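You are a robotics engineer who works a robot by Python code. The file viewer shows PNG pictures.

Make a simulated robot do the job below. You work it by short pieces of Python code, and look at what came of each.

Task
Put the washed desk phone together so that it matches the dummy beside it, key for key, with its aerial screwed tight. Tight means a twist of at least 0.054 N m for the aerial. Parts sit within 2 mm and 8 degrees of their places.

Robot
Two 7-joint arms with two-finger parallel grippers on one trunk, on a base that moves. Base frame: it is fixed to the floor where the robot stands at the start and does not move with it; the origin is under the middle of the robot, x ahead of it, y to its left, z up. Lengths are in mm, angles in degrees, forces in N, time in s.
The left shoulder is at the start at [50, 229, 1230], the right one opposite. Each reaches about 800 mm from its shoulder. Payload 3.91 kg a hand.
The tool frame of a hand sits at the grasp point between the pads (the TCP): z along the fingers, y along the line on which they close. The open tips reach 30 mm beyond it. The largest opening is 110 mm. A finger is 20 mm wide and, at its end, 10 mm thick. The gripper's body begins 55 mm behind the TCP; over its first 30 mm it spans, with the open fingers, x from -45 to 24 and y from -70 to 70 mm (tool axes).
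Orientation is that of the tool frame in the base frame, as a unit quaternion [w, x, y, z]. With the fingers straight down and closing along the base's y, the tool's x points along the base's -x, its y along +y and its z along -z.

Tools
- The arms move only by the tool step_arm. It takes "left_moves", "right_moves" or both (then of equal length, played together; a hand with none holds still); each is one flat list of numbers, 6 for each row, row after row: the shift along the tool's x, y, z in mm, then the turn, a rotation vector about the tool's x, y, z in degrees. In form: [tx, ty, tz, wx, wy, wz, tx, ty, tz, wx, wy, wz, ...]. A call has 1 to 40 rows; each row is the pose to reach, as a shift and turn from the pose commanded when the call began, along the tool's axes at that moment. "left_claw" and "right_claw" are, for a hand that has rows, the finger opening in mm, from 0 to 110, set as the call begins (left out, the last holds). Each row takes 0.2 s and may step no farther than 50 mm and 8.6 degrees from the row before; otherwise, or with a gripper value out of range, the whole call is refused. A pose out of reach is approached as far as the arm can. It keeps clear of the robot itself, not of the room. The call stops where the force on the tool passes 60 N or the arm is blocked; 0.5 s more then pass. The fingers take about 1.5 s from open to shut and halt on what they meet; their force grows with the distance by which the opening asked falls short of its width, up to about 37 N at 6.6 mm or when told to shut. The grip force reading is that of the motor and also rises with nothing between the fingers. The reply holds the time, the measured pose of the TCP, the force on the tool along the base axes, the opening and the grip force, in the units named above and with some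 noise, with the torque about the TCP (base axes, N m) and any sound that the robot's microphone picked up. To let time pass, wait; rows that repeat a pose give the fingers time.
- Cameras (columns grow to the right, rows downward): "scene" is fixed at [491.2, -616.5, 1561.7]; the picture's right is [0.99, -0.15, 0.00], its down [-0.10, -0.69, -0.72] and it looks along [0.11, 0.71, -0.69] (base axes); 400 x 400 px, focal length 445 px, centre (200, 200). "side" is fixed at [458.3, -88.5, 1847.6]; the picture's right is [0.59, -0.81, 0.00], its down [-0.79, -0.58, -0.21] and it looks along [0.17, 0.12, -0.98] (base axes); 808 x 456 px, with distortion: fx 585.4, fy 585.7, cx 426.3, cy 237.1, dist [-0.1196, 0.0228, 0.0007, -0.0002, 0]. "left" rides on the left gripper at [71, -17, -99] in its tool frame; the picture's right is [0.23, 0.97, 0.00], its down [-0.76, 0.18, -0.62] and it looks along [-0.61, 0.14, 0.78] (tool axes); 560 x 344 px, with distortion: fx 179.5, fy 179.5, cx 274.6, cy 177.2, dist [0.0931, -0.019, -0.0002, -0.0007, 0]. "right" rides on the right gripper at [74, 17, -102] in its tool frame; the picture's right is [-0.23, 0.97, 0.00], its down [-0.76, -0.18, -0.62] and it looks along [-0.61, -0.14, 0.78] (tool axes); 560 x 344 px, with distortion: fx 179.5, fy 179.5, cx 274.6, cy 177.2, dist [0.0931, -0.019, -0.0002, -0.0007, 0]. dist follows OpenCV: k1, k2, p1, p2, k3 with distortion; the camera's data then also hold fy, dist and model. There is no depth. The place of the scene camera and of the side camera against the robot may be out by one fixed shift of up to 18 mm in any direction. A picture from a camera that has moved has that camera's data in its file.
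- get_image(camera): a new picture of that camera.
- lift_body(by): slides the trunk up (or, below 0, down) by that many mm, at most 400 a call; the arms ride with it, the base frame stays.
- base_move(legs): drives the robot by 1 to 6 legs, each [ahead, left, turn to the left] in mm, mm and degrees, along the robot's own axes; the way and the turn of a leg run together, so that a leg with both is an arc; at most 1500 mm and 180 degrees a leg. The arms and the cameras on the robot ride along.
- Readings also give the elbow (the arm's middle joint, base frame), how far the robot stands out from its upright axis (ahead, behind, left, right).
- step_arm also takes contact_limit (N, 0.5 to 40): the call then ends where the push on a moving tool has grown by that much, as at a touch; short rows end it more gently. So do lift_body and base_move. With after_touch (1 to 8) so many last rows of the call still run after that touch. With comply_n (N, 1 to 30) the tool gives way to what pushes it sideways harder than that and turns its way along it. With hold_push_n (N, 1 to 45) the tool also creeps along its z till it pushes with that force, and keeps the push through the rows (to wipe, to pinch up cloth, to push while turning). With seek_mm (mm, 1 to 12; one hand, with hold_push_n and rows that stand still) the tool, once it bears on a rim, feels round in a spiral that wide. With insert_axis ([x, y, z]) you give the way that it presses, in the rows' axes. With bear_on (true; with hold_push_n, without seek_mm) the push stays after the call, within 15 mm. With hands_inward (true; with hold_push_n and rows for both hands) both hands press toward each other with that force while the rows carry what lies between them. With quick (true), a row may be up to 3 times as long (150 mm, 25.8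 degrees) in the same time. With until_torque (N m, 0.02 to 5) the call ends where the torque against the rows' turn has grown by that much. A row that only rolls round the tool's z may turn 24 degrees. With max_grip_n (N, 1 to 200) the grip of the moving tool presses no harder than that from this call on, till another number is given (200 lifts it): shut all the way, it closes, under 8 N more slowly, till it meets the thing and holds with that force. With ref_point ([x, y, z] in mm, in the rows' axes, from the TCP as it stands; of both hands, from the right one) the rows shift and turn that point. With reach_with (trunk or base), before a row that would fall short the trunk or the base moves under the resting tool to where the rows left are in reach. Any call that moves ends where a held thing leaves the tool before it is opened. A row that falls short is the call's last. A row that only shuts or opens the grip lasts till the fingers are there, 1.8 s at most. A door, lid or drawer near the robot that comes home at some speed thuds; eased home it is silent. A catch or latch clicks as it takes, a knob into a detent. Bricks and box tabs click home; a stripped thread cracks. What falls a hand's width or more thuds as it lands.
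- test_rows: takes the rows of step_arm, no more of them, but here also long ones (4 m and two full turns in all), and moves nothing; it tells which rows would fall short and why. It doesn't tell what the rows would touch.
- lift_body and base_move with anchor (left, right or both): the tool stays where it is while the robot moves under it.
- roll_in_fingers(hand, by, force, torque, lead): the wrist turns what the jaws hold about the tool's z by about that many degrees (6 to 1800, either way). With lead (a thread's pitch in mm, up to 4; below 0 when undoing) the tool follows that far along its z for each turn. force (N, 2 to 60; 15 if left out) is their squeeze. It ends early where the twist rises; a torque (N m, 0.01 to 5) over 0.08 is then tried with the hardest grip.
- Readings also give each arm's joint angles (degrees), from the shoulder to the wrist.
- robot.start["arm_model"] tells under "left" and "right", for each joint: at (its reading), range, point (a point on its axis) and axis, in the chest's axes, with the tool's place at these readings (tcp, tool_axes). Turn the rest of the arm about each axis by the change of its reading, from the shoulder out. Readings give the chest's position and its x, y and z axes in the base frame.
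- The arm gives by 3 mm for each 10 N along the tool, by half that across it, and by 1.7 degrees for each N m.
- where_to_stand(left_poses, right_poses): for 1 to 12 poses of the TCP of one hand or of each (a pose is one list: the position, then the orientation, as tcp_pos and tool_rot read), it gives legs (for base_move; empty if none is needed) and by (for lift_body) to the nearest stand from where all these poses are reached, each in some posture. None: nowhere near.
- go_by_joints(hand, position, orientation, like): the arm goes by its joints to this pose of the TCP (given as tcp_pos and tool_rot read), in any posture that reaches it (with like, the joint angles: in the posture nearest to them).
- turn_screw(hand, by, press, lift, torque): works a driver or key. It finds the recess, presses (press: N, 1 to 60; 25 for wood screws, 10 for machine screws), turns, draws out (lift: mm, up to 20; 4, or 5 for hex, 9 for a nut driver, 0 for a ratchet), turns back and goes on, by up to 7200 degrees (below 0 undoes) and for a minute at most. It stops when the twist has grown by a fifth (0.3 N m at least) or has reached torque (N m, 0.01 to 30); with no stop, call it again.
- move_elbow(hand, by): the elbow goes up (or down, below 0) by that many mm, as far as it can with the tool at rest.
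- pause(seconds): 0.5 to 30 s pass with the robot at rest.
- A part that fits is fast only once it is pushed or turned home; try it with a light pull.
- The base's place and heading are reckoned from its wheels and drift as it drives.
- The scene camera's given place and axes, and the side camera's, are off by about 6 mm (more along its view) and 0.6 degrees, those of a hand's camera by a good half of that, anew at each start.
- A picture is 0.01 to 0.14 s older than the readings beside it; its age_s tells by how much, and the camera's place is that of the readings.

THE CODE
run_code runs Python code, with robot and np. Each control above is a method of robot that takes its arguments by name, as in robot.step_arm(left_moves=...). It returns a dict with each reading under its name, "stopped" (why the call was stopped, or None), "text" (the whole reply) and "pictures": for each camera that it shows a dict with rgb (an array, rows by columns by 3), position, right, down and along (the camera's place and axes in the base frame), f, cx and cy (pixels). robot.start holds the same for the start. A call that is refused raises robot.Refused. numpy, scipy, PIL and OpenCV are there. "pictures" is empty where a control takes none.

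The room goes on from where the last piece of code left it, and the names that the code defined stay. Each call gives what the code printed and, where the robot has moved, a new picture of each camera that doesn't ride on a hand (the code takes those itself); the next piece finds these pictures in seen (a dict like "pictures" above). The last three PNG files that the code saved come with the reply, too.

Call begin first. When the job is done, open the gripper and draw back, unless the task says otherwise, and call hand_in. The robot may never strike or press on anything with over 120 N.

Request:
begin()

```text
The code runs in /workdir/runs/start0.
t: 0.0
left_tcp_pos: [269.5, 104.6, 1193.9]
left_tool_rot: [0.001, -0.001, 1.0, -0.001]
left_contact_force: [0.4, -0.6, 0.9]
left_ft_torque: [0.0, -0.01, 0.0]
left_gripper_width: 110.0
left_gripper_force: 0.1
left_joint angles: [137.4, 37.2, -102.4, 129.7, -50.0, 81.1, -94.8]
left_elbow: [224.7, 398.6, 1417.7]
right_tcp_pos: [327.4, -131.2, 1127.8]
right_tool_rot: [0.0, 0.0, 1.0, 0.0]
right_contact_force: [-0.4, -0.2, 0.5]
right_ft_torque: [0.0, -0.01, -0.03]
right_gripper_width: 110.0
right_gripper_force: 0.1
right_joint angles: [80.1, 38.0, -60.4, 127.5, -81.8, 113.2, -90.8]
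right_elbow: [301.6, -405.6, 1195.5]
trunk travel left (down, up): [-450.0, 53.0]
robot x, y, heading: [-1.2, 1.2, 0.2]
stands out: [373.0, 295.0, 464.0, 476.0]
chest position: [0.1, -0.5, 1230.2]
chest axes: [[1.0, 0.0, 0.0], [0.0, 1.0, 0.0], [0.0, 0.0, 1.0]]
at 0 s; pictures: scene, side
```

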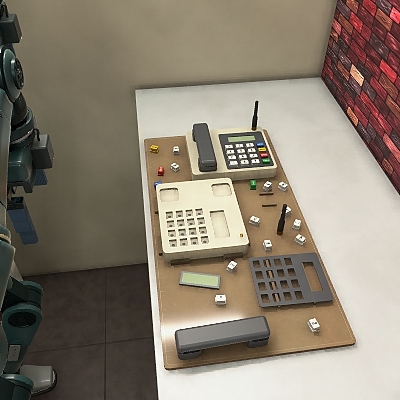

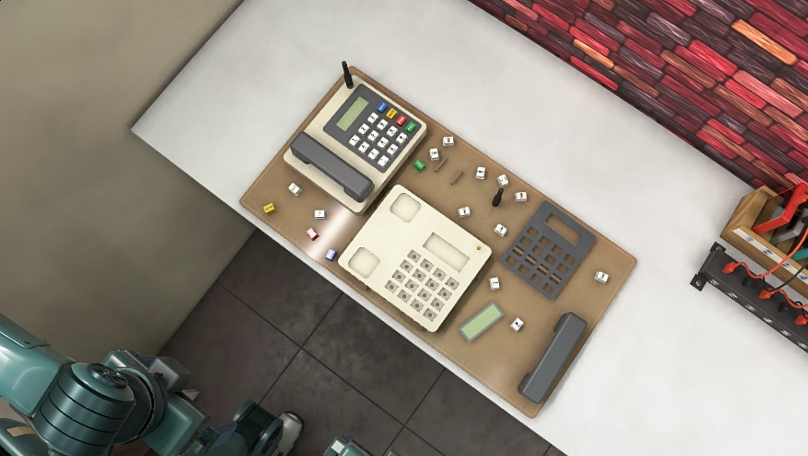

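```python
import json, pprint
from PIL import Image
s=robot.start
for k,v in s.items():
    if k not in('pictures','text'): print(k, v)
for c,p in s['pictures'].items():
    print(c,{k:v for k,v in p.items() if k!='rgb'})
r=robot.get_image(camera='left'); Image.fromarray(r['pictures']['left']['rgb']).resize((1120,688),Image.LANCZOS).save('l.png')
print({k:v for k,v in r['pictures']['left'].items() if k!='rgb'})
r=robot.get_image(camera='right'); Image.fromarray(r['pictures']['right']['rgb']).resize((1120,688),Image.LANCZOS).save('r.png')
print({k:v for k,v in r['pictures']['right'].items() if k!='rgb'})
Image.fromarray(s['pictures']['side']['rgb']).crop((220,40,660,440)).resize((1320,1200),Image.LANCZOS).save('s.png')
print(r['text'])
```

```text
stopped None
t 0.0
left_tcp_pos [269.5, 104.6, 1193.9]
left_tool_rot [0.001, -0.001, 1.0, -0.001]
left_contact_force [0.4, -0.6, 0.9]
left_ft_torque [0.0, -0.01, 0.0]
left_gripper_width 110.0
left_gripper_force 0.1
left_joint angles [137.4, 37.2, -102.4, 129.7, -50.0, 81.1, -94.8]
left_elbow [224.7, 398.6, 1417.7]
right_tcp_pos [327.4, -131.2, 1127.8]
right_tool_rot [0.0, 0.0, 1.0, 0.0]
right_contact_force [-0.4, -0.2, 0.5]
right_ft_torque [0.0, -0.01, -0.03]
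right_gripper_width 110.0
right_gripper_force 0.1
right_joint angles [80.1, 38.0, -60.4, 127.5, -81.8, 113.2, -90.8]
right_elbow [301.6, -405.6, 1195.5]
trunk travel left (down, up) [-450.0, 53.0]
robot x, y, heading [-1.2, 1.2, 0.2]
stands out [373.0, 295.0, 464.0, 476.0]
chest position [0.1, -0.5, 1230.2]
chest axes [[1.0, 0.0, 0.0], [0.0, 1.0, 0.0], [0.0, 0.0, 1.0]]
arm_model {'left': {'at': [137.42, 37.17, -102.44, 129.74, -50.04, 81.1, -94.76], 'range': [[-66.0, 170.0], [-23.0, 147.0], [-147.0, 147.0], [2.0, 144.0], [-164.0, 164.0], [-115.0, 115.0], [-172.0, 172.0]], 'point': [[50.0, 164.6, 0.0], [50.0, 229.0, 0.0], [100.1, 285.2, 54.6], [228.3, 400.7, 187.7], [251.8, 305.5, 185.7], [269.0, 104.7, 154.5], [269.1, 104.6, 99.5]], 'axis': [[0.0, -1.0, 0.0], [-0.7364, 0.0, 0.6766], [-0.5391, -0.6041, -0.5868], [0.6311, 0.1716, -0.7565], [-0.0842, 0.9846, 0.1531], [0.9964, 0.085, 0.0014], [-0.0016, 0.0014, 1.0]], 'slides': [False, False, False, False, False, False, False], 'tcp': [269.3, 104.4, -35.5], 'tool_axes': [[-1.0, -0.002, -0.0016], [-0.002, 1.0, -0.0014], [0.0016, -0.0014, -1.0]]}, 'right': {'at': [80.07, 37.98, -60.41, 127.47, -81.76, 113.19, -90.83], 'range': [[-66.0, 170.0], [-23.0, 147.0], [-147.0, 147.0], [2.0, 144.0], [-164.0, 164.0], [-115.0, 115.0], [-172.0, 172.0]], 'point': [[50.0, -164.6, 0.0], [50.0, -229.0, 0.0], [122.2, -286.2, -12.6], [302.9, -406.1, -34.3], [324.0, -319.3, 6.3], [326.8, -132.0, 87.0], [326.8, -131.9, 32.0]], 'axis': [[0.0, -1.0, 0.0], [-0.1725, 0.0, -0.985], [0.7764, -0.6154, -0.136], [-0.1493, -0.3892, 0.909], [0.0137, 0.9184, 0.3955], [-0.9999, 0.015, -0.0002], [0.0002, 0.0018, -1.0]], 'slides': [False, False, False, False, False, False, False], 'tcp': [326.9, -131.6, -103.0], 'tool_axes': [[-1.0, 0.0005, -0.0002], [0.0005, 1.0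, 0.0018], [0.0002, 0.0018, -1.0]]}}
scene {'position': array([ 491.2, -616.5, 1561.7]), 'right': array([ 0.9889, -0.1488,  0.    ]), 'down': array([-0.1034, -0.687 , -0.7193]), 'along': array([ 0.107 ,  0.7113, -0.6947]), 'f': 445.3, 'cx': 200.0, 'cy': 200.0, 'age_s': 0.055}
right {'position': array([ 252.8, -114.8, 1229. ]), 'right': array([0.2274, 0.9738, 0.0016]), 'down': array([ 0.7622, -0.179 ,  0.6222]), 'along': array([ 0.6062, -0.1402, -0.7829]), 'f': 179.5, 'cx': 274.6, 'cy': 177.2, 'fy': 179.5, 'dist': array([ 0.0931, -0.019 , -0.0002, -0.0007,  0.    ]), 'model': 'radial', 'age_s': 0.028}
left {'position': array([ 198.2,   89.6, 1293.2]), 'right': array([-0.2288,  0.9735, -0.0012]), 'down': array([0.7606, 0.1795, 0.6239]), 'along': array([ 0.6075,  0.1417, -0.7815]), 'f': 179.5, 'cx': 274.6, 'cy': 177.2, 'fy': 179.5, 'dist': array([ 0.0931, -0.019 , -0.0002, -0.0007,  0.    ]), 'model': 'radial', 'age_s': 0.032}
side {'position': array([ 458.3,  -88.5, 1847.6]), 'right': array([ 0.5915, -0.8063,  0.    ]), 'down': array([-0.7886, -0.5785, -0.2082]), 'along': array([ 0.1679,  0.1232, -0.9781]), 'f': 585.4, 'cx': 426.3, 'cy': 237.1, 'fy': 585.7, 'dist': array([-0.1196,  0.0228,  0.0007, -0.0002,  0.    ]), 'model': 'radial', 'age_s': 0.042}
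{'position': array([ 198.2,   89.6, 1293.2]), 'right': array([-0.2288,  0.9735, -0.0012]), 'down': array([0.7606, 0.1795, 0.6239]), 'along': array([ 0.6075,  0.1417, -0.7815]), 'f': 179.5, 'cx': 274.6, 'cy': 177.2, 'fy': 179.5, 'dist': array([ 0.0931, -0.019 , -0.0002, -0.0007,  0.    ]), 'model': 'radial', 'age_s': 0.032}
{'position': array([ 252.8, -114.8, 1229. ]), 'right': array([0.2274, 0.9738, 0.0016]), 'down': array([ 0.7622, -0.179 ,  0.6222]), 'along': array([ 0.6062, -0.1402, -0.7829]), 'f': 179.5, 'cx': 274.6, 'cy': 177.2, 'fy': 179.5, 'dist': array([ 0.0931, -0.019 , -0.0002, -0.0007,  0.    ]), 'model': 'radial', 'age_s': 0.028}
taken
at 0 s; pictures: l.png, r.png, s.png
```

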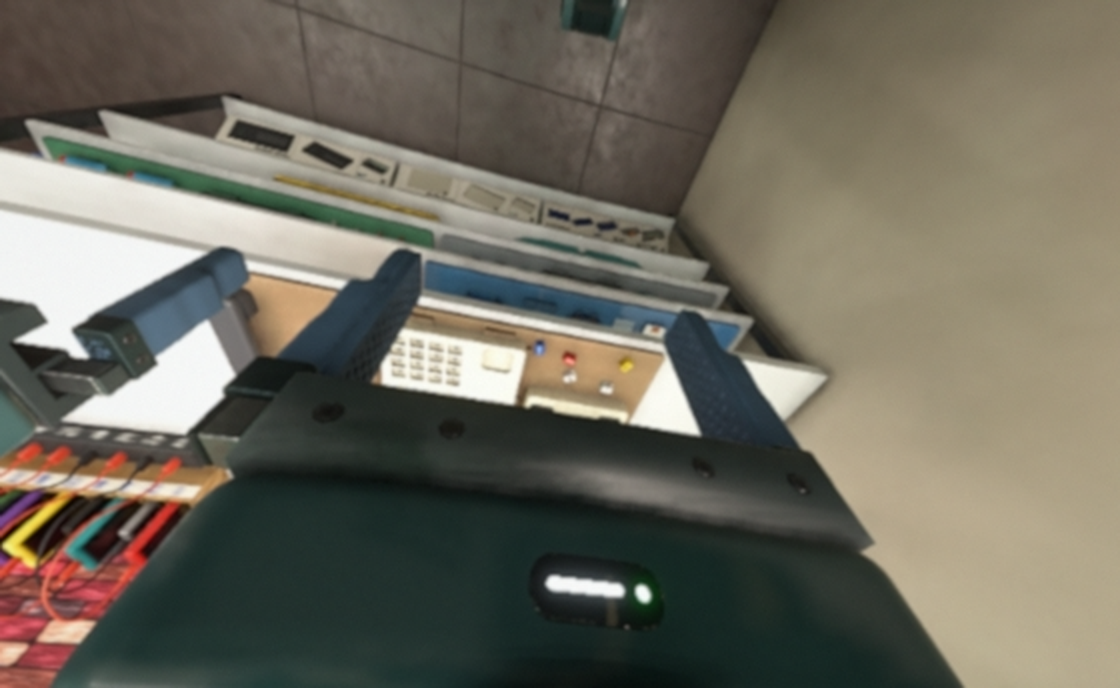

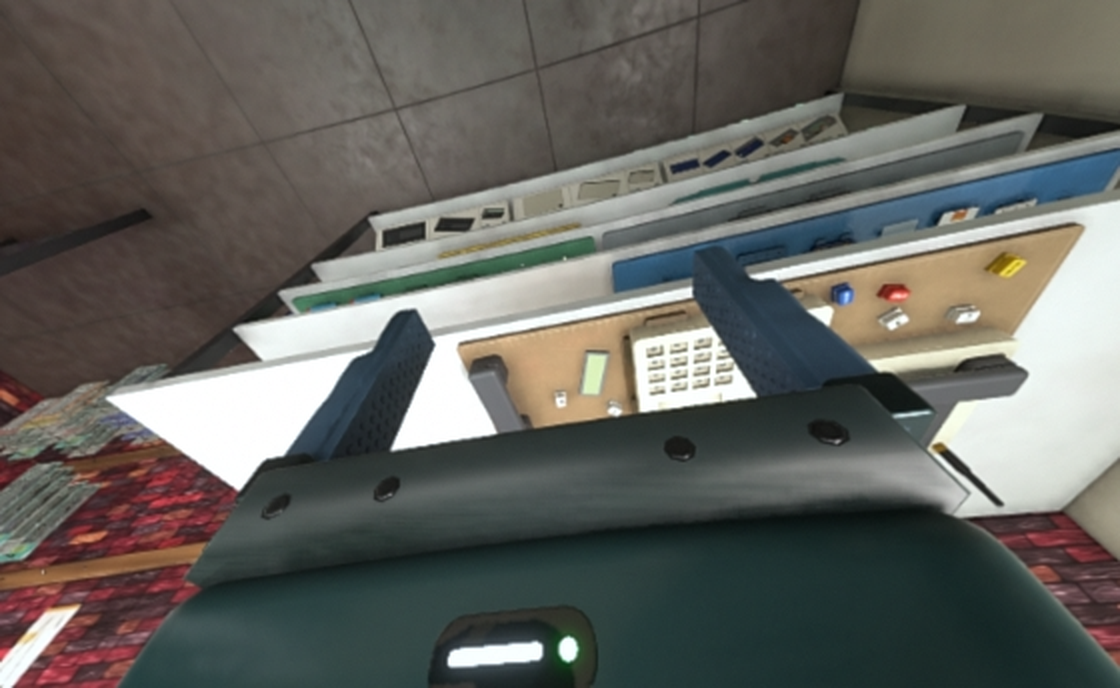

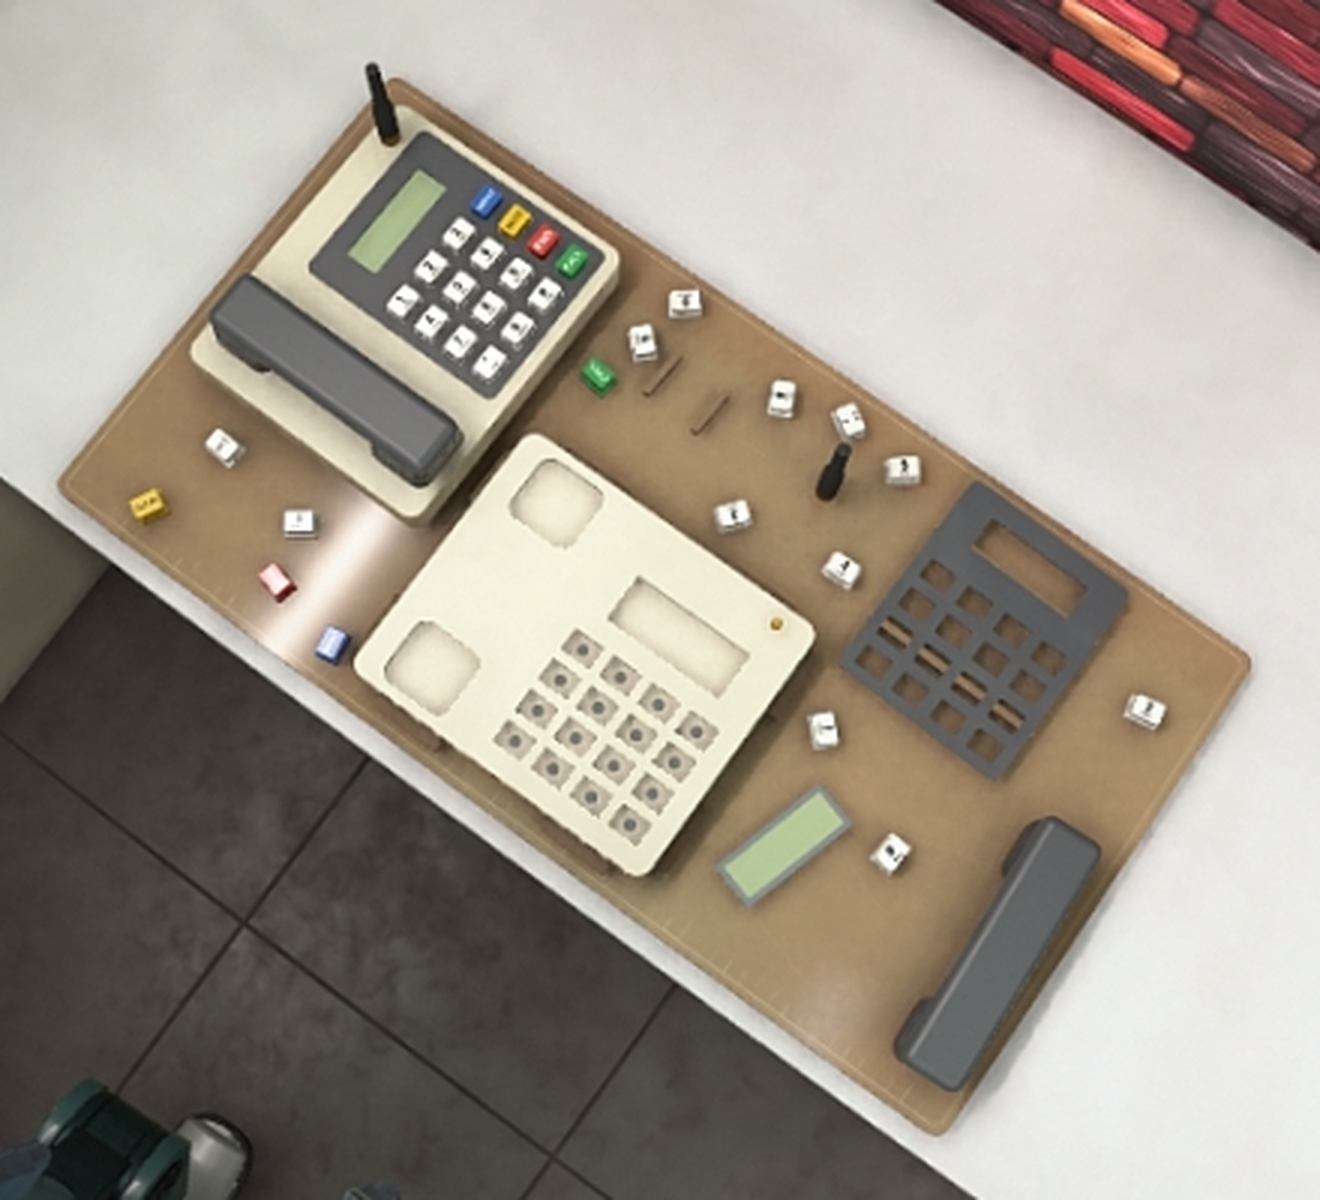

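```python
lib = r'''
import numpy as np, cv2, time
from PIL import Image, ImageDraw
from scipy.spatial.transform import Rotation as Rot
def camR(p):
    R=np.array([p['right'],p['down'],p['along']],float)
    U,_,V=np.linalg.svd(R); return U@V
def camK(p): return np.array([[p['f'],0,p['cx']],[0,p.get('fy',p['f']),p['cy']],[0,0,1.]])
def camD(p): return np.array(p.get('dist',np.zeros(5)),float)
def proj(p,X):
    X=np.asarray(X,float); sh=X.shape[:-1]
    Xc=(X.reshape(-1,3)-p['position'])@camR(p).T
    x=Xc[:,0]/Xc[:,2]; y=Xc[:,1]/Xc[:,2]
    k1,k2,p1,p2,k3=camD(p); r2=x*x+y*y
    g=1+k1*r2+k2*r2*r2+k3*r2**3
    xd=x*g+2*p1*x*y+p2*(r2+2*x*x); yd=y*g+p1*(r2+2*y*y)+2*p2*x*y
    K=camK(p); o=np.stack([K[0,0]*xd+K[0,2],K[1,1]*yd+K[1,2]],-1)
    o[(Xc[:,2]<=1)|(r2>3.5)]=-1e4
    return o.reshape(sh+(2,))
def ray(p,uv):
    uv=np.asarray(uv,float).reshape(-1,1,2)
    n=cv2.undistortPointsIter(uv,camK(p),camD(p),None,None,(cv2.TERM_CRITERIA_COUNT|cv2.TERM_CRITERIA_EPS,50,1e-9)).reshape(-1,2)
    d=np.c_[n,np.ones(len(n))]@camR(p)
    d/=np.linalg.norm(d,axis=1)[:,None]
    return d[0] if len(d)==1 else d
def onz(p,uv,z):
    d=np.atleast_2d(ray(p,uv)); t=(z-p['position'][2])/d[:,2]
    o=p['position']+d*t[:,None]
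    return o[0] if len(o)==1 else o
def tri(obs):
    A=np.zeros((3,3));b=np.zeros(3)
    for p,uv in obs:
        d=ray(p,uv); M=np.eye(3)-np.outer(d,d); A+=M; b+=M@p['position']
    X=np.linalg.solve(A,b)
    return X,[float(np.linalg.norm(proj(p,X)-uv)) for p,uv in obs]
def ortho(p,xr,yr,z,s=3,interp=cv2.INTER_CUBIC):
    # picture: up=+x, left=+y
    xs=xr[1]-(np.arange(int((xr[1]-xr[0])*s))+.5)/s; ys=yr[1]-(np.arange(int((yr[1]-yr[0])*s))+.5)/s
    Y,X=np.meshgrid(ys,xs)
    uv=proj(p,np.stack([X,Y,np.full_like(X,z)],-1)).astype(np.float32)
    return cv2.remap(p['rgb'],uv[...,0],uv[...,1],interp)
def grid(im,xr,yr,s,step=10,lines=False):
    I=Image.fromarray(im); d=ImageDraw.Draw(I); W,H=I.size
    for x in np.arange(np.ceil(xr[0]/step)*step,xr[1],step):
        v=(xr[1]-x)*s-.5; d.line([(0,v),(W if lines else 8,v)],fill=(255,0,255)); d.text((10,v-5),'%d'%x,fill=(255,0,0))
    for y in np.arange(np.ceil(yr[0]/step)*step,yr[1],step):
        u=(yr[1]-y)*s-.5; d.line([(u,0),(u,H if lines else 8)],fill=(255,0,255)); d.text((u-10,10),'%d'%y,fill=(255,0,0))
    return I
def crop(p,box,k):
    return Image.fromarray(p['rgb']).crop(box).resize((int((box[2]-box[0])*k),int((box[3]-box[1])*k)),Image.BICUBIC)
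def q2R(q): return Rot.from_quat([q[1],q[2],q[3],q[0]]).as_matrix()
def R2q(R):
    q=Rot.from_matrix(R).as_quat(); return [q[3],q[0],q[1],q[2]]
'''
open('lib.py','w').write(lib); exec(lib)
S0=robot.start['pictures']
crop(S0['scene'],(130,80,370,380),4.5).save('sc.png')
def su(u,v): return (220+(u+.5)/3-.5,40+(v+.5)/3-.5)
for n,a,b in [('mat FL',(140,139),su(58,487)),('mat FR',(165,369),su(937,1137)),('mat BR',(356,343),su(1252,660)),('stud',(241,235),su(776,623)),('green',(253,183),su(598,375)),('aer top',(285,205),su(845,450)),('dummy aer top',(257,101),su(372,68))]:
    print(n,tri([(S0['scene'],a),(S0['side'],b)]))
```

```text
mat FL (array([479.96038906, 333.8173191 , 875.5471953 ]), [1.0334061792270026, 1.5330306775851694])
mat FR (array([ 484.44882515, -283.2937799 ,  864.2252779 ]), [0.2614357226904904, 0.25828513178308893])
mat BR (array([ 811.70363676, -283.21638626,  858.28289773]), [0.6560086743211632, 0.6284183715989201])
stud (array([658.46255329, -48.57606565, 898.72836662]), [0.17408758870163205, 0.20829562352452885])
green (array([723.14824975, 119.98297448, 878.64127235]), [0.8870771827591333, 1.16325627538407])
aer top (array([747.82060273, -26.25810153, 947.13819575]), [0.48424020288095676, 0.5856558657381002])
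dummy aer top (array([767.63299408, 304.56716612, 978.02092178]), [1.3691883824693354, 2.0130821422489986])
at 0 s; pictures: sc.png
```

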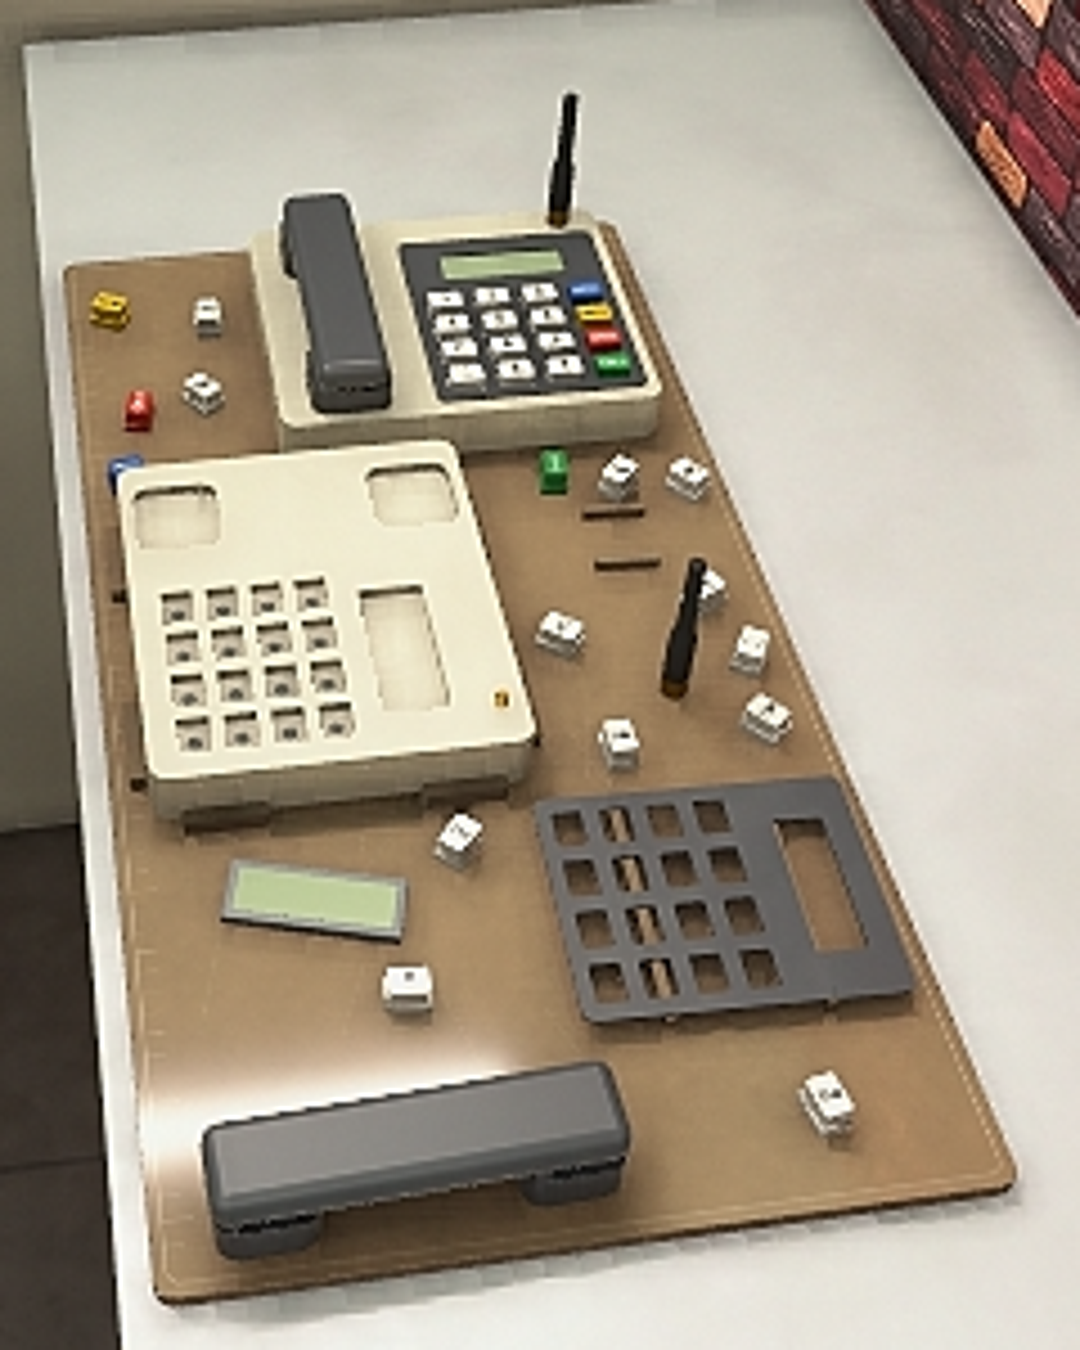

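```python
xr=(460,840);yr=(-310,360)
grid(ortho(S0['side'],xr,yr,875,2.4),xr,yr,2.4,20).save('o.png')
print(robot.where_to_stand(right_poses=[[800,-250,890,0,0,1,0],[500,-250,890,0,0,1,0],[800,130,890,0,0,1,0],[500,130,890,0,0,1,0]], left_poses=[[500,300,890,0,0,1,0],[780,300,950,0,0,1,0]])['text'])
```

```text
legs: None
by: None
at 0 s; pictures: scene, side, o.png
```

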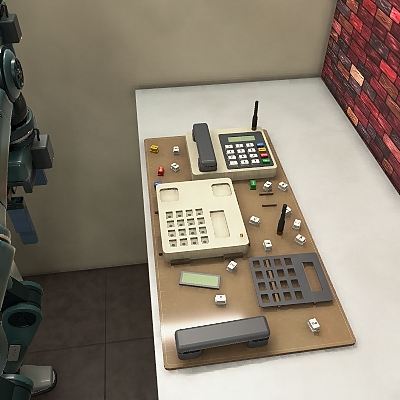

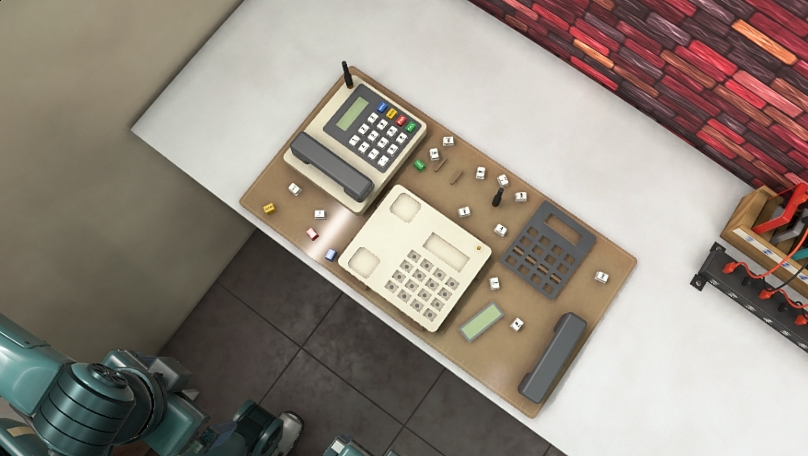

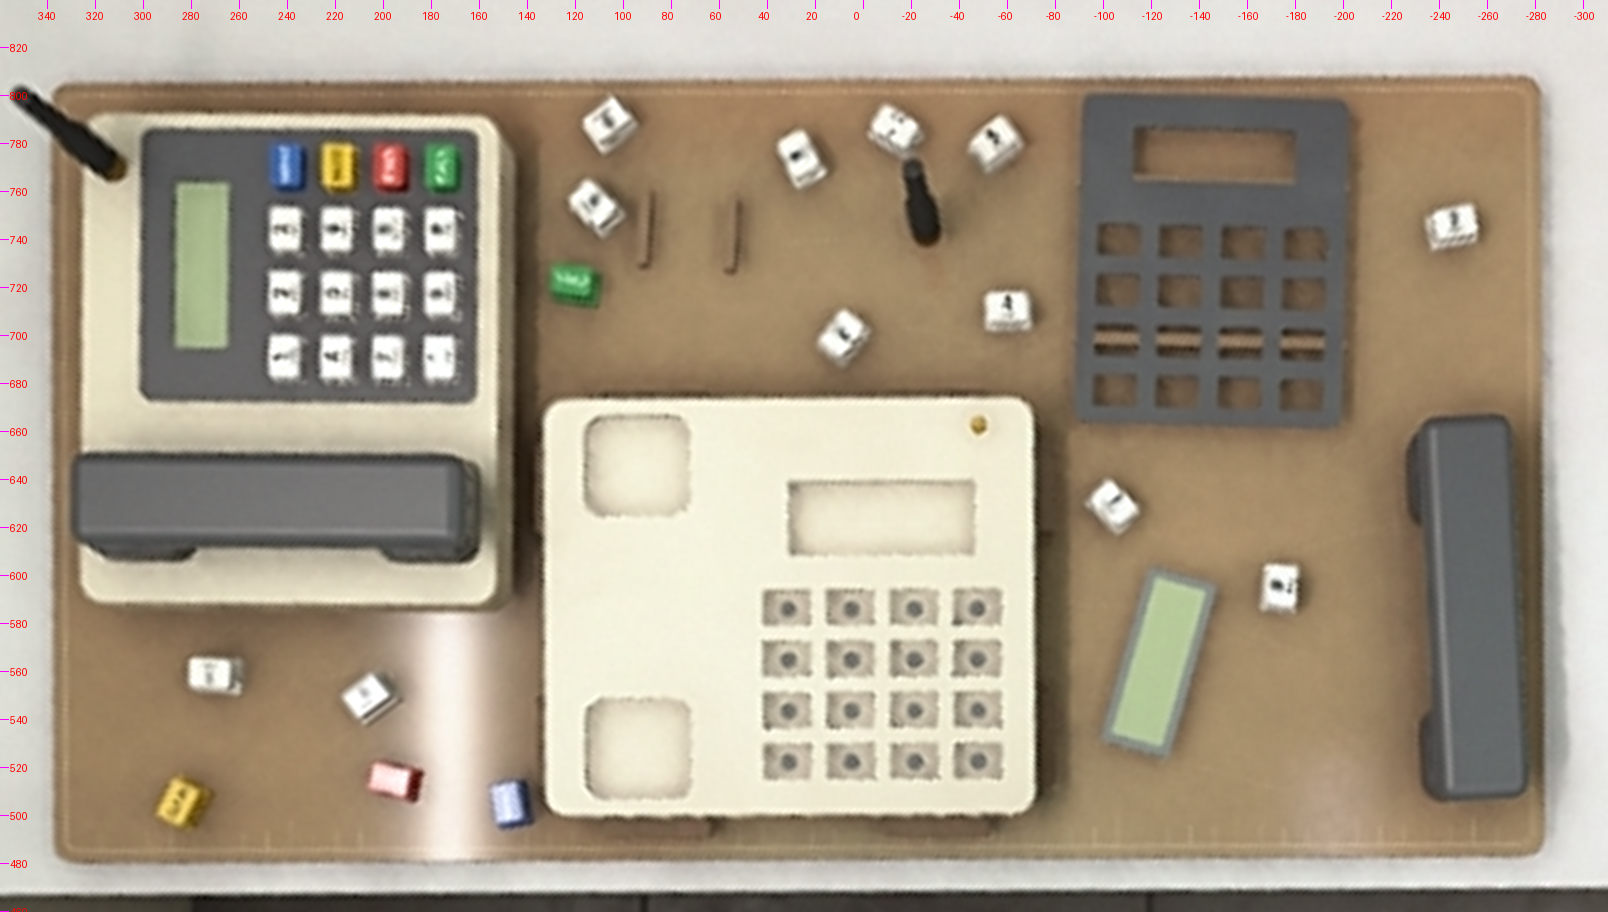

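```python
print(onz(S0['side'],(303,425),60), onz(S0['side'],(303,425),200), onz(S0['scene'],(57,380),60))
print('table front',onz(S0['side'],(400,336),868),onz(S0['side'],(132,130),868),onz(S0['side'],(240,0),868))
D=[0,0,1,0]
for nm,kw in [('R far',dict(right_poses=[[790,-10,900]+D,[745,-245,900]+D,[520,-50,920]+D])),
 ('R far2',dict(right_poses=[[790,105,900]+D,[745,-245,900]+D,[520,30,920]+D])),
 ('L far',dict(left_poses=[[790,105,900]+D,[505,285,900]+D,[520,-50,920]+D])),
 ('R one',dict(right_poses=[[790,-10,900]+D])),
 ]:
    print(nm,robot.where_to_stand(**kw)['text'])
```

```text
[88.84953295 94.64364208 60.        ] [117.78389488  80.30032709 200.        ] [106.67759575 117.05579191  60.        ]
table front [465.66947923 -29.03913888 868.        ] [468.16086685 592.76352426 868.        ] [792.01195445 604.81906243 868.        ]
R far legs: [[150.0, 75.0, 0.0], [0.0, 0.0, 30.0]]
by: 0.0
R far2 legs: [[150.0, 150.0, 0.0], [0.0, 0.0, 30.0]]
by: -200.0
L far legs: [[150.0, 0.0, 0.0], [0.0, 0.0, -30.0]]
by: -100.0
R one legs: [[150.0, 75.0, 0.0], [0.0, 0.0, 30.0]]
by: -100.0
at 0 s; pictures: scene, side
```

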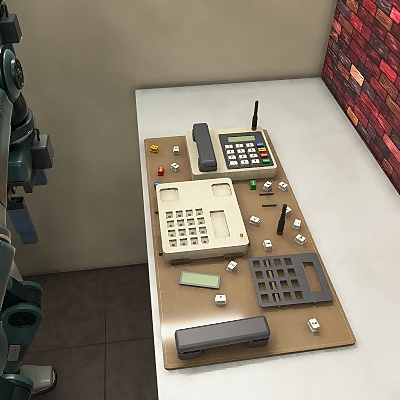

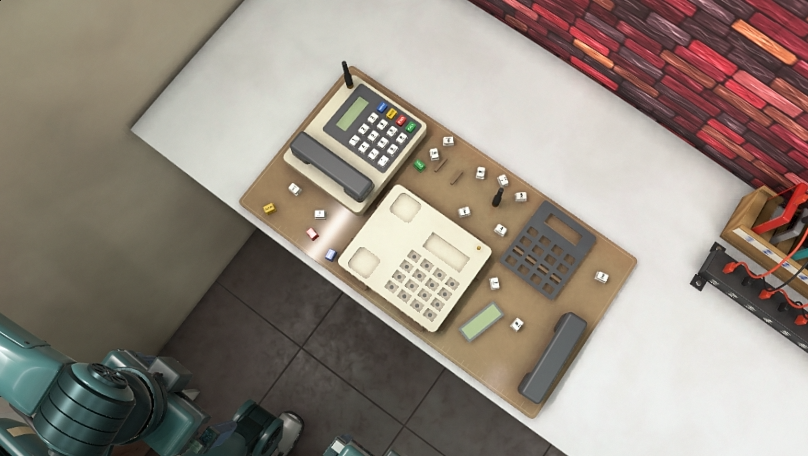

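```python
lib2=r'''
AM=robot.start['arm_model']
def fk(h,q,chest=np.zeros(3),full=False):
    m=AM[h]; R=np.eye(3); t=np.zeros(3); pts=[];axs=[]
    for i in range(7):
        a=np.array(m['axis'][i]); a=a/np.linalg.norm(a); p=np.array(m['point'][i])
        pts.append(R@p+t+chest); axs.append(R@a)
        Ri=Rot.from_rotvec(a*np.radians(q[i]-m['at'][i])).as_matrix()
        t=R@(p-Ri@p)+t; R=R@Ri
    P=R@np.array(m['tcp'])+t+chest; Rt=R@np.array(m['tool_axes']).T
    return (P,Rt,np.array(pts),np.array(axs)) if full else (P,Rt)
def ik(h,P,R,q0,chest,it=100,margin=3):
    q=np.array(q0,float); rg=np.array(AM[h]['range'])
    for k in range(it):
        p,r,pts,axs=fk(h,q,chest,True)
        e=np.r_[np.array(P)-p,200*Rot.from_matrix(R@r.T).as_rotvec()]
        if np.linalg.norm(e)<0.3: break
        J=np.r_[np.cross(axs,p-pts).T,200*axs.T]
        dq=np.degrees(J.T@np.linalg.solve(J@J.T+100*np.eye(6),e))
        dq*=min(1,15/np.abs(dq).max())
        q=np.clip(q+dq,rg[:,0]+margin,rg[:,1]-margin)
    return q,np.linalg.norm(e)
RD=np.diag([-1.,1,-1])
def Rz(a): return Rot.from_euler('z',a,degrees=True).as_matrix()
def Rdown(yaw): return Rz(yaw)@RD
'''
open('lib2.py','w').write(lib2); exec(lib2)
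a=[]
for i in range(12):
    r=robot.pause(seconds=0.5); a.append(r['left_tcp_pos']+r['right_tcp_pos']+r['robot x, y, heading']+r['chest position']+r['left_contact_force']+r['left_tool_rot'])
a=np.array(a); np.set_printoptions(precision=2,suppress=True,linewidth=170)
print(a.mean(0)); print(a.std(0)); print(r['text'])
for h in('left','right'):
    print(fk(h,r[h+'_joint angles'],np.array(r['chest position'])))
```

```text
[ 269.5   104.6  1193.9   327.39 -131.2  1127.8    -1.2     1.2     0.2     0.1    -0.5  1230.2     0.12   -0.12    0.02    0.     -0.      1.     -0.  ]
[0.   0.   0.   0.03 0.   0.   0.   0.   0.   0.   0.   0.   0.46 0.63 0.25 0.   0.   0.   0.  ]
t: 6.1
left_tcp_pos: [269.5, 104.6, 1193.9]
left_tool_rot: [0.001, -0.001, 1.0, -0.001]
left_contact_force: [0.3, -1.2, -0.2]
left_mean force: [-0.27, 0.16, 0.45]
left_ft_torque: [-0.01, 0.03, 0.01]
left_gripper_width: 110.0
left_gripper_force: 0.1
left_joint angles: [137.4, 37.2, -102.4, 129.7, -50.0, 81.1, -94.8]
left_elbow: [224.7, 398.6, 1417.7]
right_tcp_pos: [327.4, -131.2, 1127.8]
right_tool_rot: [0.0, 0.0, 1.0, 0.0]
right_contact_force: [0.5, -0.5, -0.6]
right_mean force: [0.25, 0.2, -0.18]
right_ft_torque: [0.0, -0.02, -0.04]
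right_gripper_width: 110.0
right_gripper_force: 0.1
right_joint angles: [80.1, 38.0, -60.4, 127.5, -81.8, 113.2, -90.8]
right_elbow: [301.6, -405.6, 1195.5]
trunk travel left (down, up): [-450.0, 53.0]
robot x, y, heading: [-1.2, 1.2, 0.2]
stands out: [373.0, 295.0, 464.0, 476.0]
chest position: [0.1, -0.5, 1230.2]
chest axes: [[1.0, 0.0, 0.0], [0.0, 1.0, 0.0], [0.0, 0.0, 1.0]]
(array([ 269.45,  103.77, 1194.95]), array([[-1., -0.,  0.],
       [-0.,  1., -0.],
       [-0., -0., -1.]]))
(array([ 327.11, -132.22, 1127.37]), array([[-1.,  0.,  0.],
       [ 0.,  1.,  0.],
       [-0.,  0., -1.]]))
at 6 s; pictures: scene, side
```

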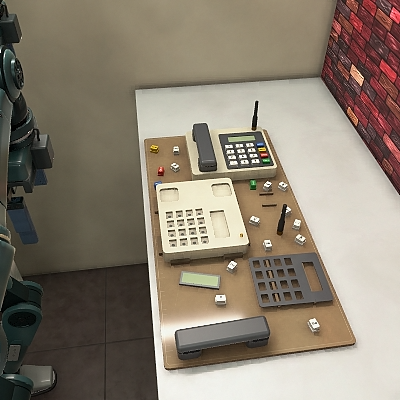

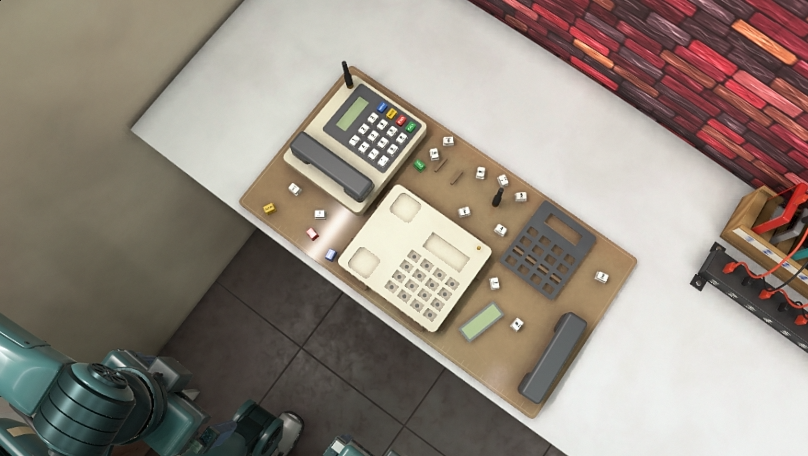

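```python
def shot(cam,n=1):
    acc=0
    for i in range(n):
        r=robot.get_image(camera=cam); p=dict(r['pictures'][cam]); acc=acc+p['rgb'].astype(np.float32)
    p['f32']=acc/n; p['rgb']=np.clip(acc/n+.5,0,255).astype(np.uint8)
    if cam in('left','right'):
        p['tcp']=np.array(r[cam+'_tcp_pos']); p['R']=q2R(r[cam+'_tool_rot']); p['w']=r[cam+'_gripper_width']; p['q']=np.array(r[cam+'_joint angles'])
    p['cam']=cam
    return p
side0=shot('side',8); scene0=shot('scene',8)
r=robot.base_move(legs=[[240,0,0]],contact_limit=10)
print(r['text'])
```

```text
t: 13.5
left_tcp_pos: [464.3, 105.8, 1194.1]
left_tool_rot: [0.001, -0.002, 1.0, 0.0]
left_contact_force: [1.1, 0.2, 0.2]
left_ft_torque: [0.0, 0.0, -0.02]
left_gripper_width: 110.0
left_gripper_force: 0.2
left_joint angles: [137.4, 37.2, -102.4, 129.7, -50.0, 81.1, -94.8]
left_elbow: [421.1, 401.4, 1416.7]
right_tcp_pos: [521.4, -130.8, 1127.7]
right_tool_rot: [0.0, -0.001, 1.0, 0.0]
right_contact_force: [-0.2, 0.7, -0.6]
right_ft_torque: [0.0, 0.03, -0.01]
right_gripper_width: 110.0
right_gripper_force: 0.0
right_joint angles: [80.1, 38.0, -60.4, 127.5, -81.8, 113.2, -90.8]
right_elbow: [497.6, -406.3, 1196.9]
trunk travel left (down, up): [-450.0, 53.0]
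robot x, y, heading: [195.0, 1.3, 0.2]
stands out: [373.0, 295.0, 464.0, 476.0]
chest position: [194.3, -0.5, 1230.2]
chest axes: [[1.0, 0.0026, 0.0], [-0.0026, 1.0, 0.0], [0.0, 0.0, 1.0]]
stops so far: 1
stopped in leg 1: the robot was blocked (the scanner: something stands in the base's way); the commanded pose is now the measured one
at 13 s; pictures: scene, side
```

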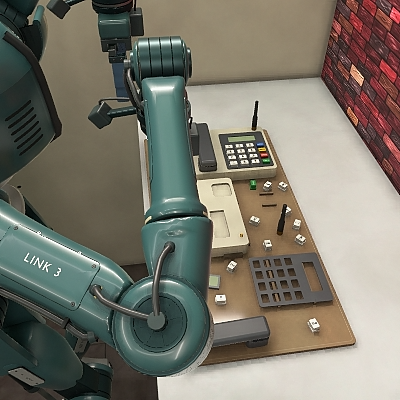

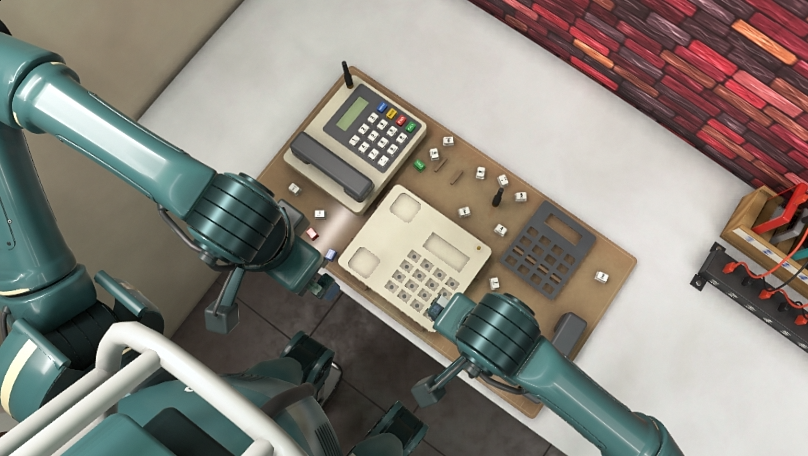

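```python
lib3=r'''
ST={}
def upd(r):
    ST['r']=r
    if r.get('stopped'): print('STOPPED:',r['stopped'])
    return r
def state(): return upd(robot.get_image(camera='scene'))
def pose(h,r=None):
    r=r or ST['r']; return np.array(r[h+'_tcp_pos'],float),q2R(r[h+'_tool_rot'])
def yawof(R): return float(np.degrees(np.arctan2(-R[1,0],-R[0,0])))
def mkrows(P0,R0,way,step=30,astep=7,hold=1):
    rows=[];P=P0;R=R0
    for P1,R1 in way:
        P1=np.array(P1,float); R1=R if R1 is None else R1
        w=Rot.from_matrix(R.T@R1).as_rotvec()
        n=max(1,int(np.ceil(max(np.linalg.norm(P1-P)/step,np.degrees(np.linalg.norm(w))/astep))))
        for k in range(1,n+1):
            Pk=P+(P1-P)*k/n; Rk=R@Rot.from_rotvec(w*k/n).as_matrix()
            rows.append((Pk,Rk))
        P,R=P1,R1
    rows+= [rows[-1]]*hold
    return rows
def relrows(P0,R0,rows):
    o=[]
    for Pk,Rk in rows: o+=list(R0.T@(Pk-P0))+list(np.degrees(Rot.from_matrix(R0.T@Rk).as_rotvec()))
    return [float(x) for x in o]
def path(h,way,step=30,astep=7,hold=1,claw=None,**kw):
    P0,R0=pose(h,state()); rows=mkrows(P0,R0,way,step,astep,hold)
    while rows:
        n=0
        while n<min(40,len(rows)) and np.degrees(np.linalg.norm(Rot.from_matrix(R0.T@rows[n][1]).as_rotvec()))<150: n+=1
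        a={h+'_moves':relrows(P0,R0,rows[:n])}
        if claw is not None: a[h+'_claw']=claw
        r=upd(robot.step_arm(**a,**kw)); rows=rows[n:]
        if r['stopped']: break
        P0,R0=pose(h)
    return r
def go(h,P,R=None,**kw):
    if R is not None and np.isscalar(R): R=Rdown(R)
    return path(h,[(P,R)],**kw)
def test(h,way):
    P0,R0=pose(h,state()); rows=mkrows(P0,R0,way,45,8,0)
    return robot.test_rows(**{h+'_moves':relrows(P0,R0,rows[:40])})['text']
def show(h):
    r=ST['r']; P,R=pose(h)
    print(h,P,'yaw %.1f tilt'%yawof(R),np.degrees(R[:2,2]),'F',r[h+'_contact_force'],r.get(h+'_mean force'),'w',r[h+'_gripper_width'],'gf',r[h+'_gripper_force'],'q',r[h+'_joint angles'],'chest',r['chest position'])
def shot(cam,n=1):
    acc=0
    for i in range(n):
        r=robot.get_image(camera=cam); p=dict(r['pictures'][cam]); acc=acc+p['rgb'].astype(np.float32)
    p['f32']=acc/n; p['rgb']=np.clip(acc/n+.5,0,255).astype(np.uint8)
    if cam in('left','right'):
        p['tcp']=np.array(r[cam+'_tcp_pos']); p['R']=q2R(r[cam+'_tool_rot']); p['w']=r[cam+'_gripper_width']; p['q']=np.array(r[cam+'_joint angles'])
    p['cam']=cam
    return p
def big(p,name,k=2.5): Image.fromarray(p['rgb']).resize((int(p['rgb'].shape[1]*k),int(p['rgb'].shape[0]*k)),Image.BICUBIC).save(name)
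'''
open('lib3.py','w').write(lib3); exec(lib3)
print(test('left',[([480,260,1150],Rdown(0))]))
r=go('left',[480,260,1150],0); show('left')
print(test('right',[([580,-30,1020],Rdown(0))]))
r=go('right',[580,-30,1020],0); show('right'); print(r['text'])
p=shot('right',3); big(p,'r.png')
```

```text
Traceback (most recent call last):
  File "code7", line 60, in <module>
    print(test('left',[([480,260,1150],Rdown(0))]))
          ~~~~^^^^^^^^^^^^^^^^^^^^^^^^^^^^^^^^^^^^
KeyError: 'left_tcp_pos'
at 13 s; pictures: none, as the robot has not moved
```

```python
r=robot.get_image(camera='right'); print(r.keys())
r=robot.get_image(camera='scene'); print(r.keys())
print([a for a in dir(robot) if not a.startswith('_')])
```

```text
dict_keys(['stopped', 'text', 'taken', 'pictures'])
dict_keys(['stopped', 'text', 'taken', 'pictures'])
['Refused', 'start']
at 13 s; pictures: none, as the robot has not moved
```

```python
lib3=lib3.replace("def state(): return upd(robot.get_image(camera='scene'))","def state(): return ST['r']\ndef rest(s=0.5): return upd(robot.pause(seconds=s))")
lib3=lib3.replace("    if cam in('left','right'):\n","    if cam in('left','right'):\n        r=ST['r']\n")
open('lib3.py','w').write(lib3); exec(lib3)
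rest()
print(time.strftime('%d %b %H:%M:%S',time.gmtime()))
print(test('left',[([480,260,1150],Rdown(0))]))
r=go('left',[480,260,1150],0); show('left')
print(test('right',[([580,-30,1020],Rdown(0))]))
r=go('right',[580,-30,1020],0); show('right'); print(r['text']); print(r['pictures'].keys())
p=shot('right',3); big(p,'r.png')
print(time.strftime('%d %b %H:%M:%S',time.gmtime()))
```

```text
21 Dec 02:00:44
every row is in reach
left [ 478.3  259.1 1150.8] yaw 0.2 tilt [0.11 0.  ] F [0.0, 0.3, -1.0] None w 110.0 gf 0.1 q [135.9, 71.9, -112.5, 137.1, -65.2, 94.7, -116.4] chest [194.3, -0.6, 1230.2]
every row is in reach
right [ 580.4  -28.5 1021.1] yaw 0.1 tilt [0. 0.] F [0.8, 0.1, -0.9] None w 110.0 gf 0.0 q [83.9, 22.2, -86.4, 108.1, -95.0, 92.9, -94.3] chest [195.4, -0.1, 1227.0]
t: 17.6
left_tcp_pos: [478.3, 259.0, 1150.5]
left_tool_rot: [0.001, -0.002, 1.0, 0.0]
left_contact_force: [-1.1, 0.1, 0.8]
left_ft_torque: [-0.02, -0.01, 0.01]
left_gripper_width: 110.0
left_gripper_force: 0.1
left_joint angles: [136.2, 71.8, -112.3, 136.9, -64.8, 95.0, -116.4]
left_elbow: [327.7, 518.9, 1305.5]
right_tcp_pos: [580.4, -28.5, 1021.1]
right_tool_rot: [0.0, -0.001, 1.0, 0.0]
right_contact_force: [0.8, 0.1, -0.9]
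right_ft_torque: [0.0, 0.02, 0.02]
right_gripper_width: 110.0
right_gripper_force: 0.0
right_joint angles: [83.9, 22.2, -86.4, 108.1, -95.0, 92.9, -94.3]
right_elbow: [539.0, -327.6, 1197.2]
right joints allow a turn about the tool's z of: [270.0, -70.0]
trunk travel left (down, up): [-450.0, 53.0]
robot x, y, heading: [195.0, 1.3, 0.1]
stands out: [430.0, 295.0, 581.0, 381.0]
chest position: [195.4, -0.1, 1227.0]
chest axes: [[1.0, 0.0026, 0.0002], [-0.0026, 1.0, 0.0002], [-0.0002, -0.0002, 1.0]]
stops so far: 1
dict_keys([])
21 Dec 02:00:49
at 18 s; pictures: scene, side, r.png
```

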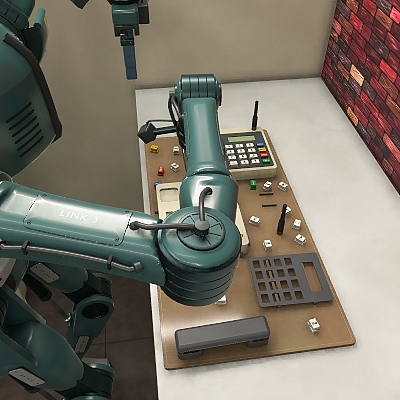

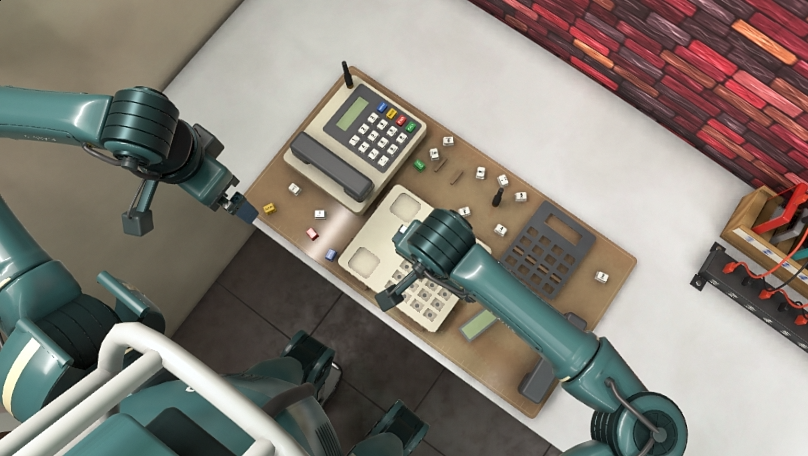

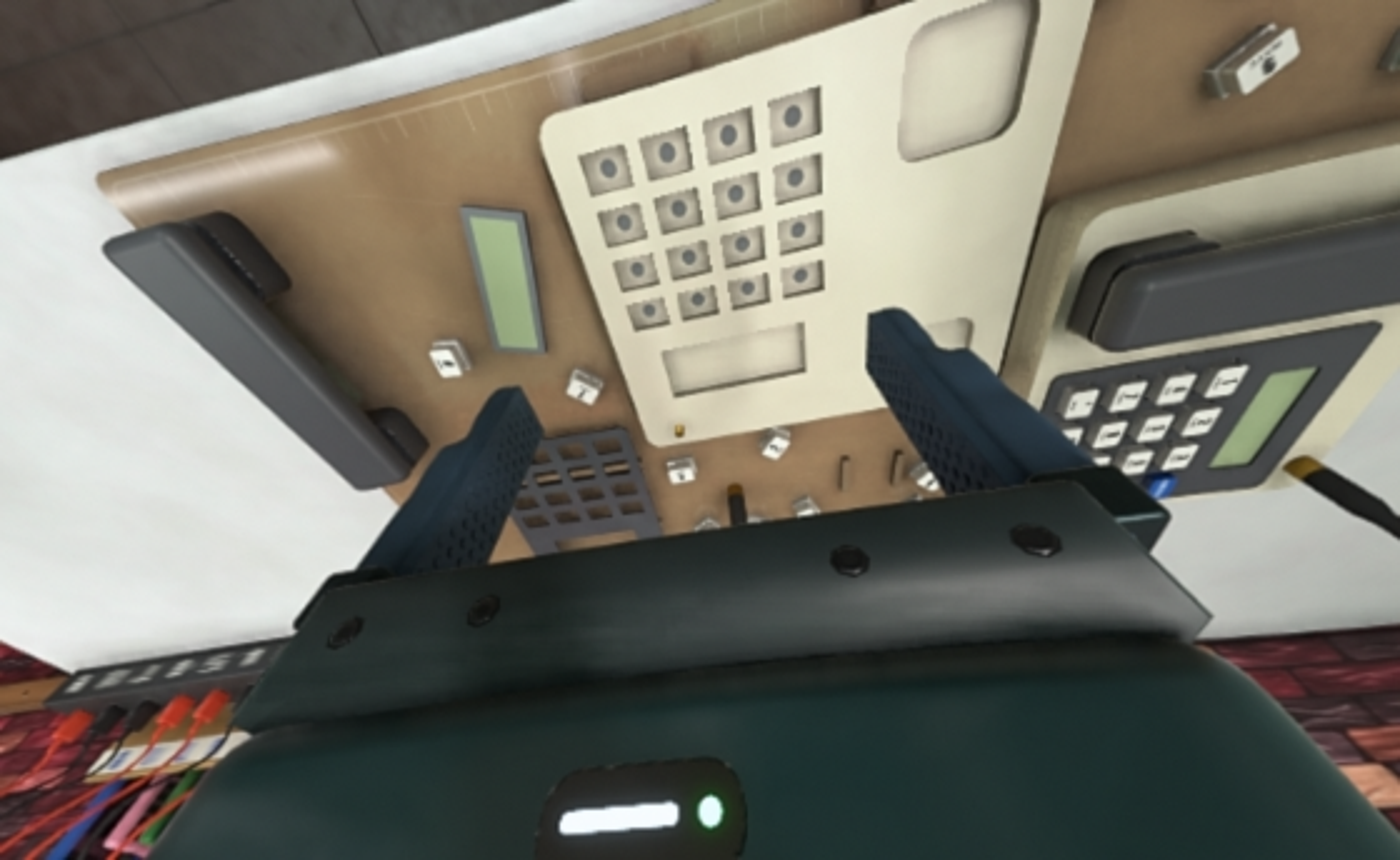

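```python
print(onz(side0,[(255,228),(200,295),(165,340)],0))
print(onz(scene0,[(145,262),(30,276)],0))
print(onz(scene0,[(135,89),(322,77)],868))
xr=(470,700);yr=(-160,160)
grid(ortho(p,xr,yr,898,4),xr,yr,4,10).save('o.png')
```

```text
[[468.64 614.03   0.  ]
 [191.05 619.1    0.  ]
 [ 11.13 618.68   0.  ]]
[[433.2  629.19   0.  ]
 [-59.28 626.89  -0.  ]]
[[ 475.64  600.55  868.  ]
 [1059.68  586.59  868.  ]]
at 18 s; pictures: o.png
```

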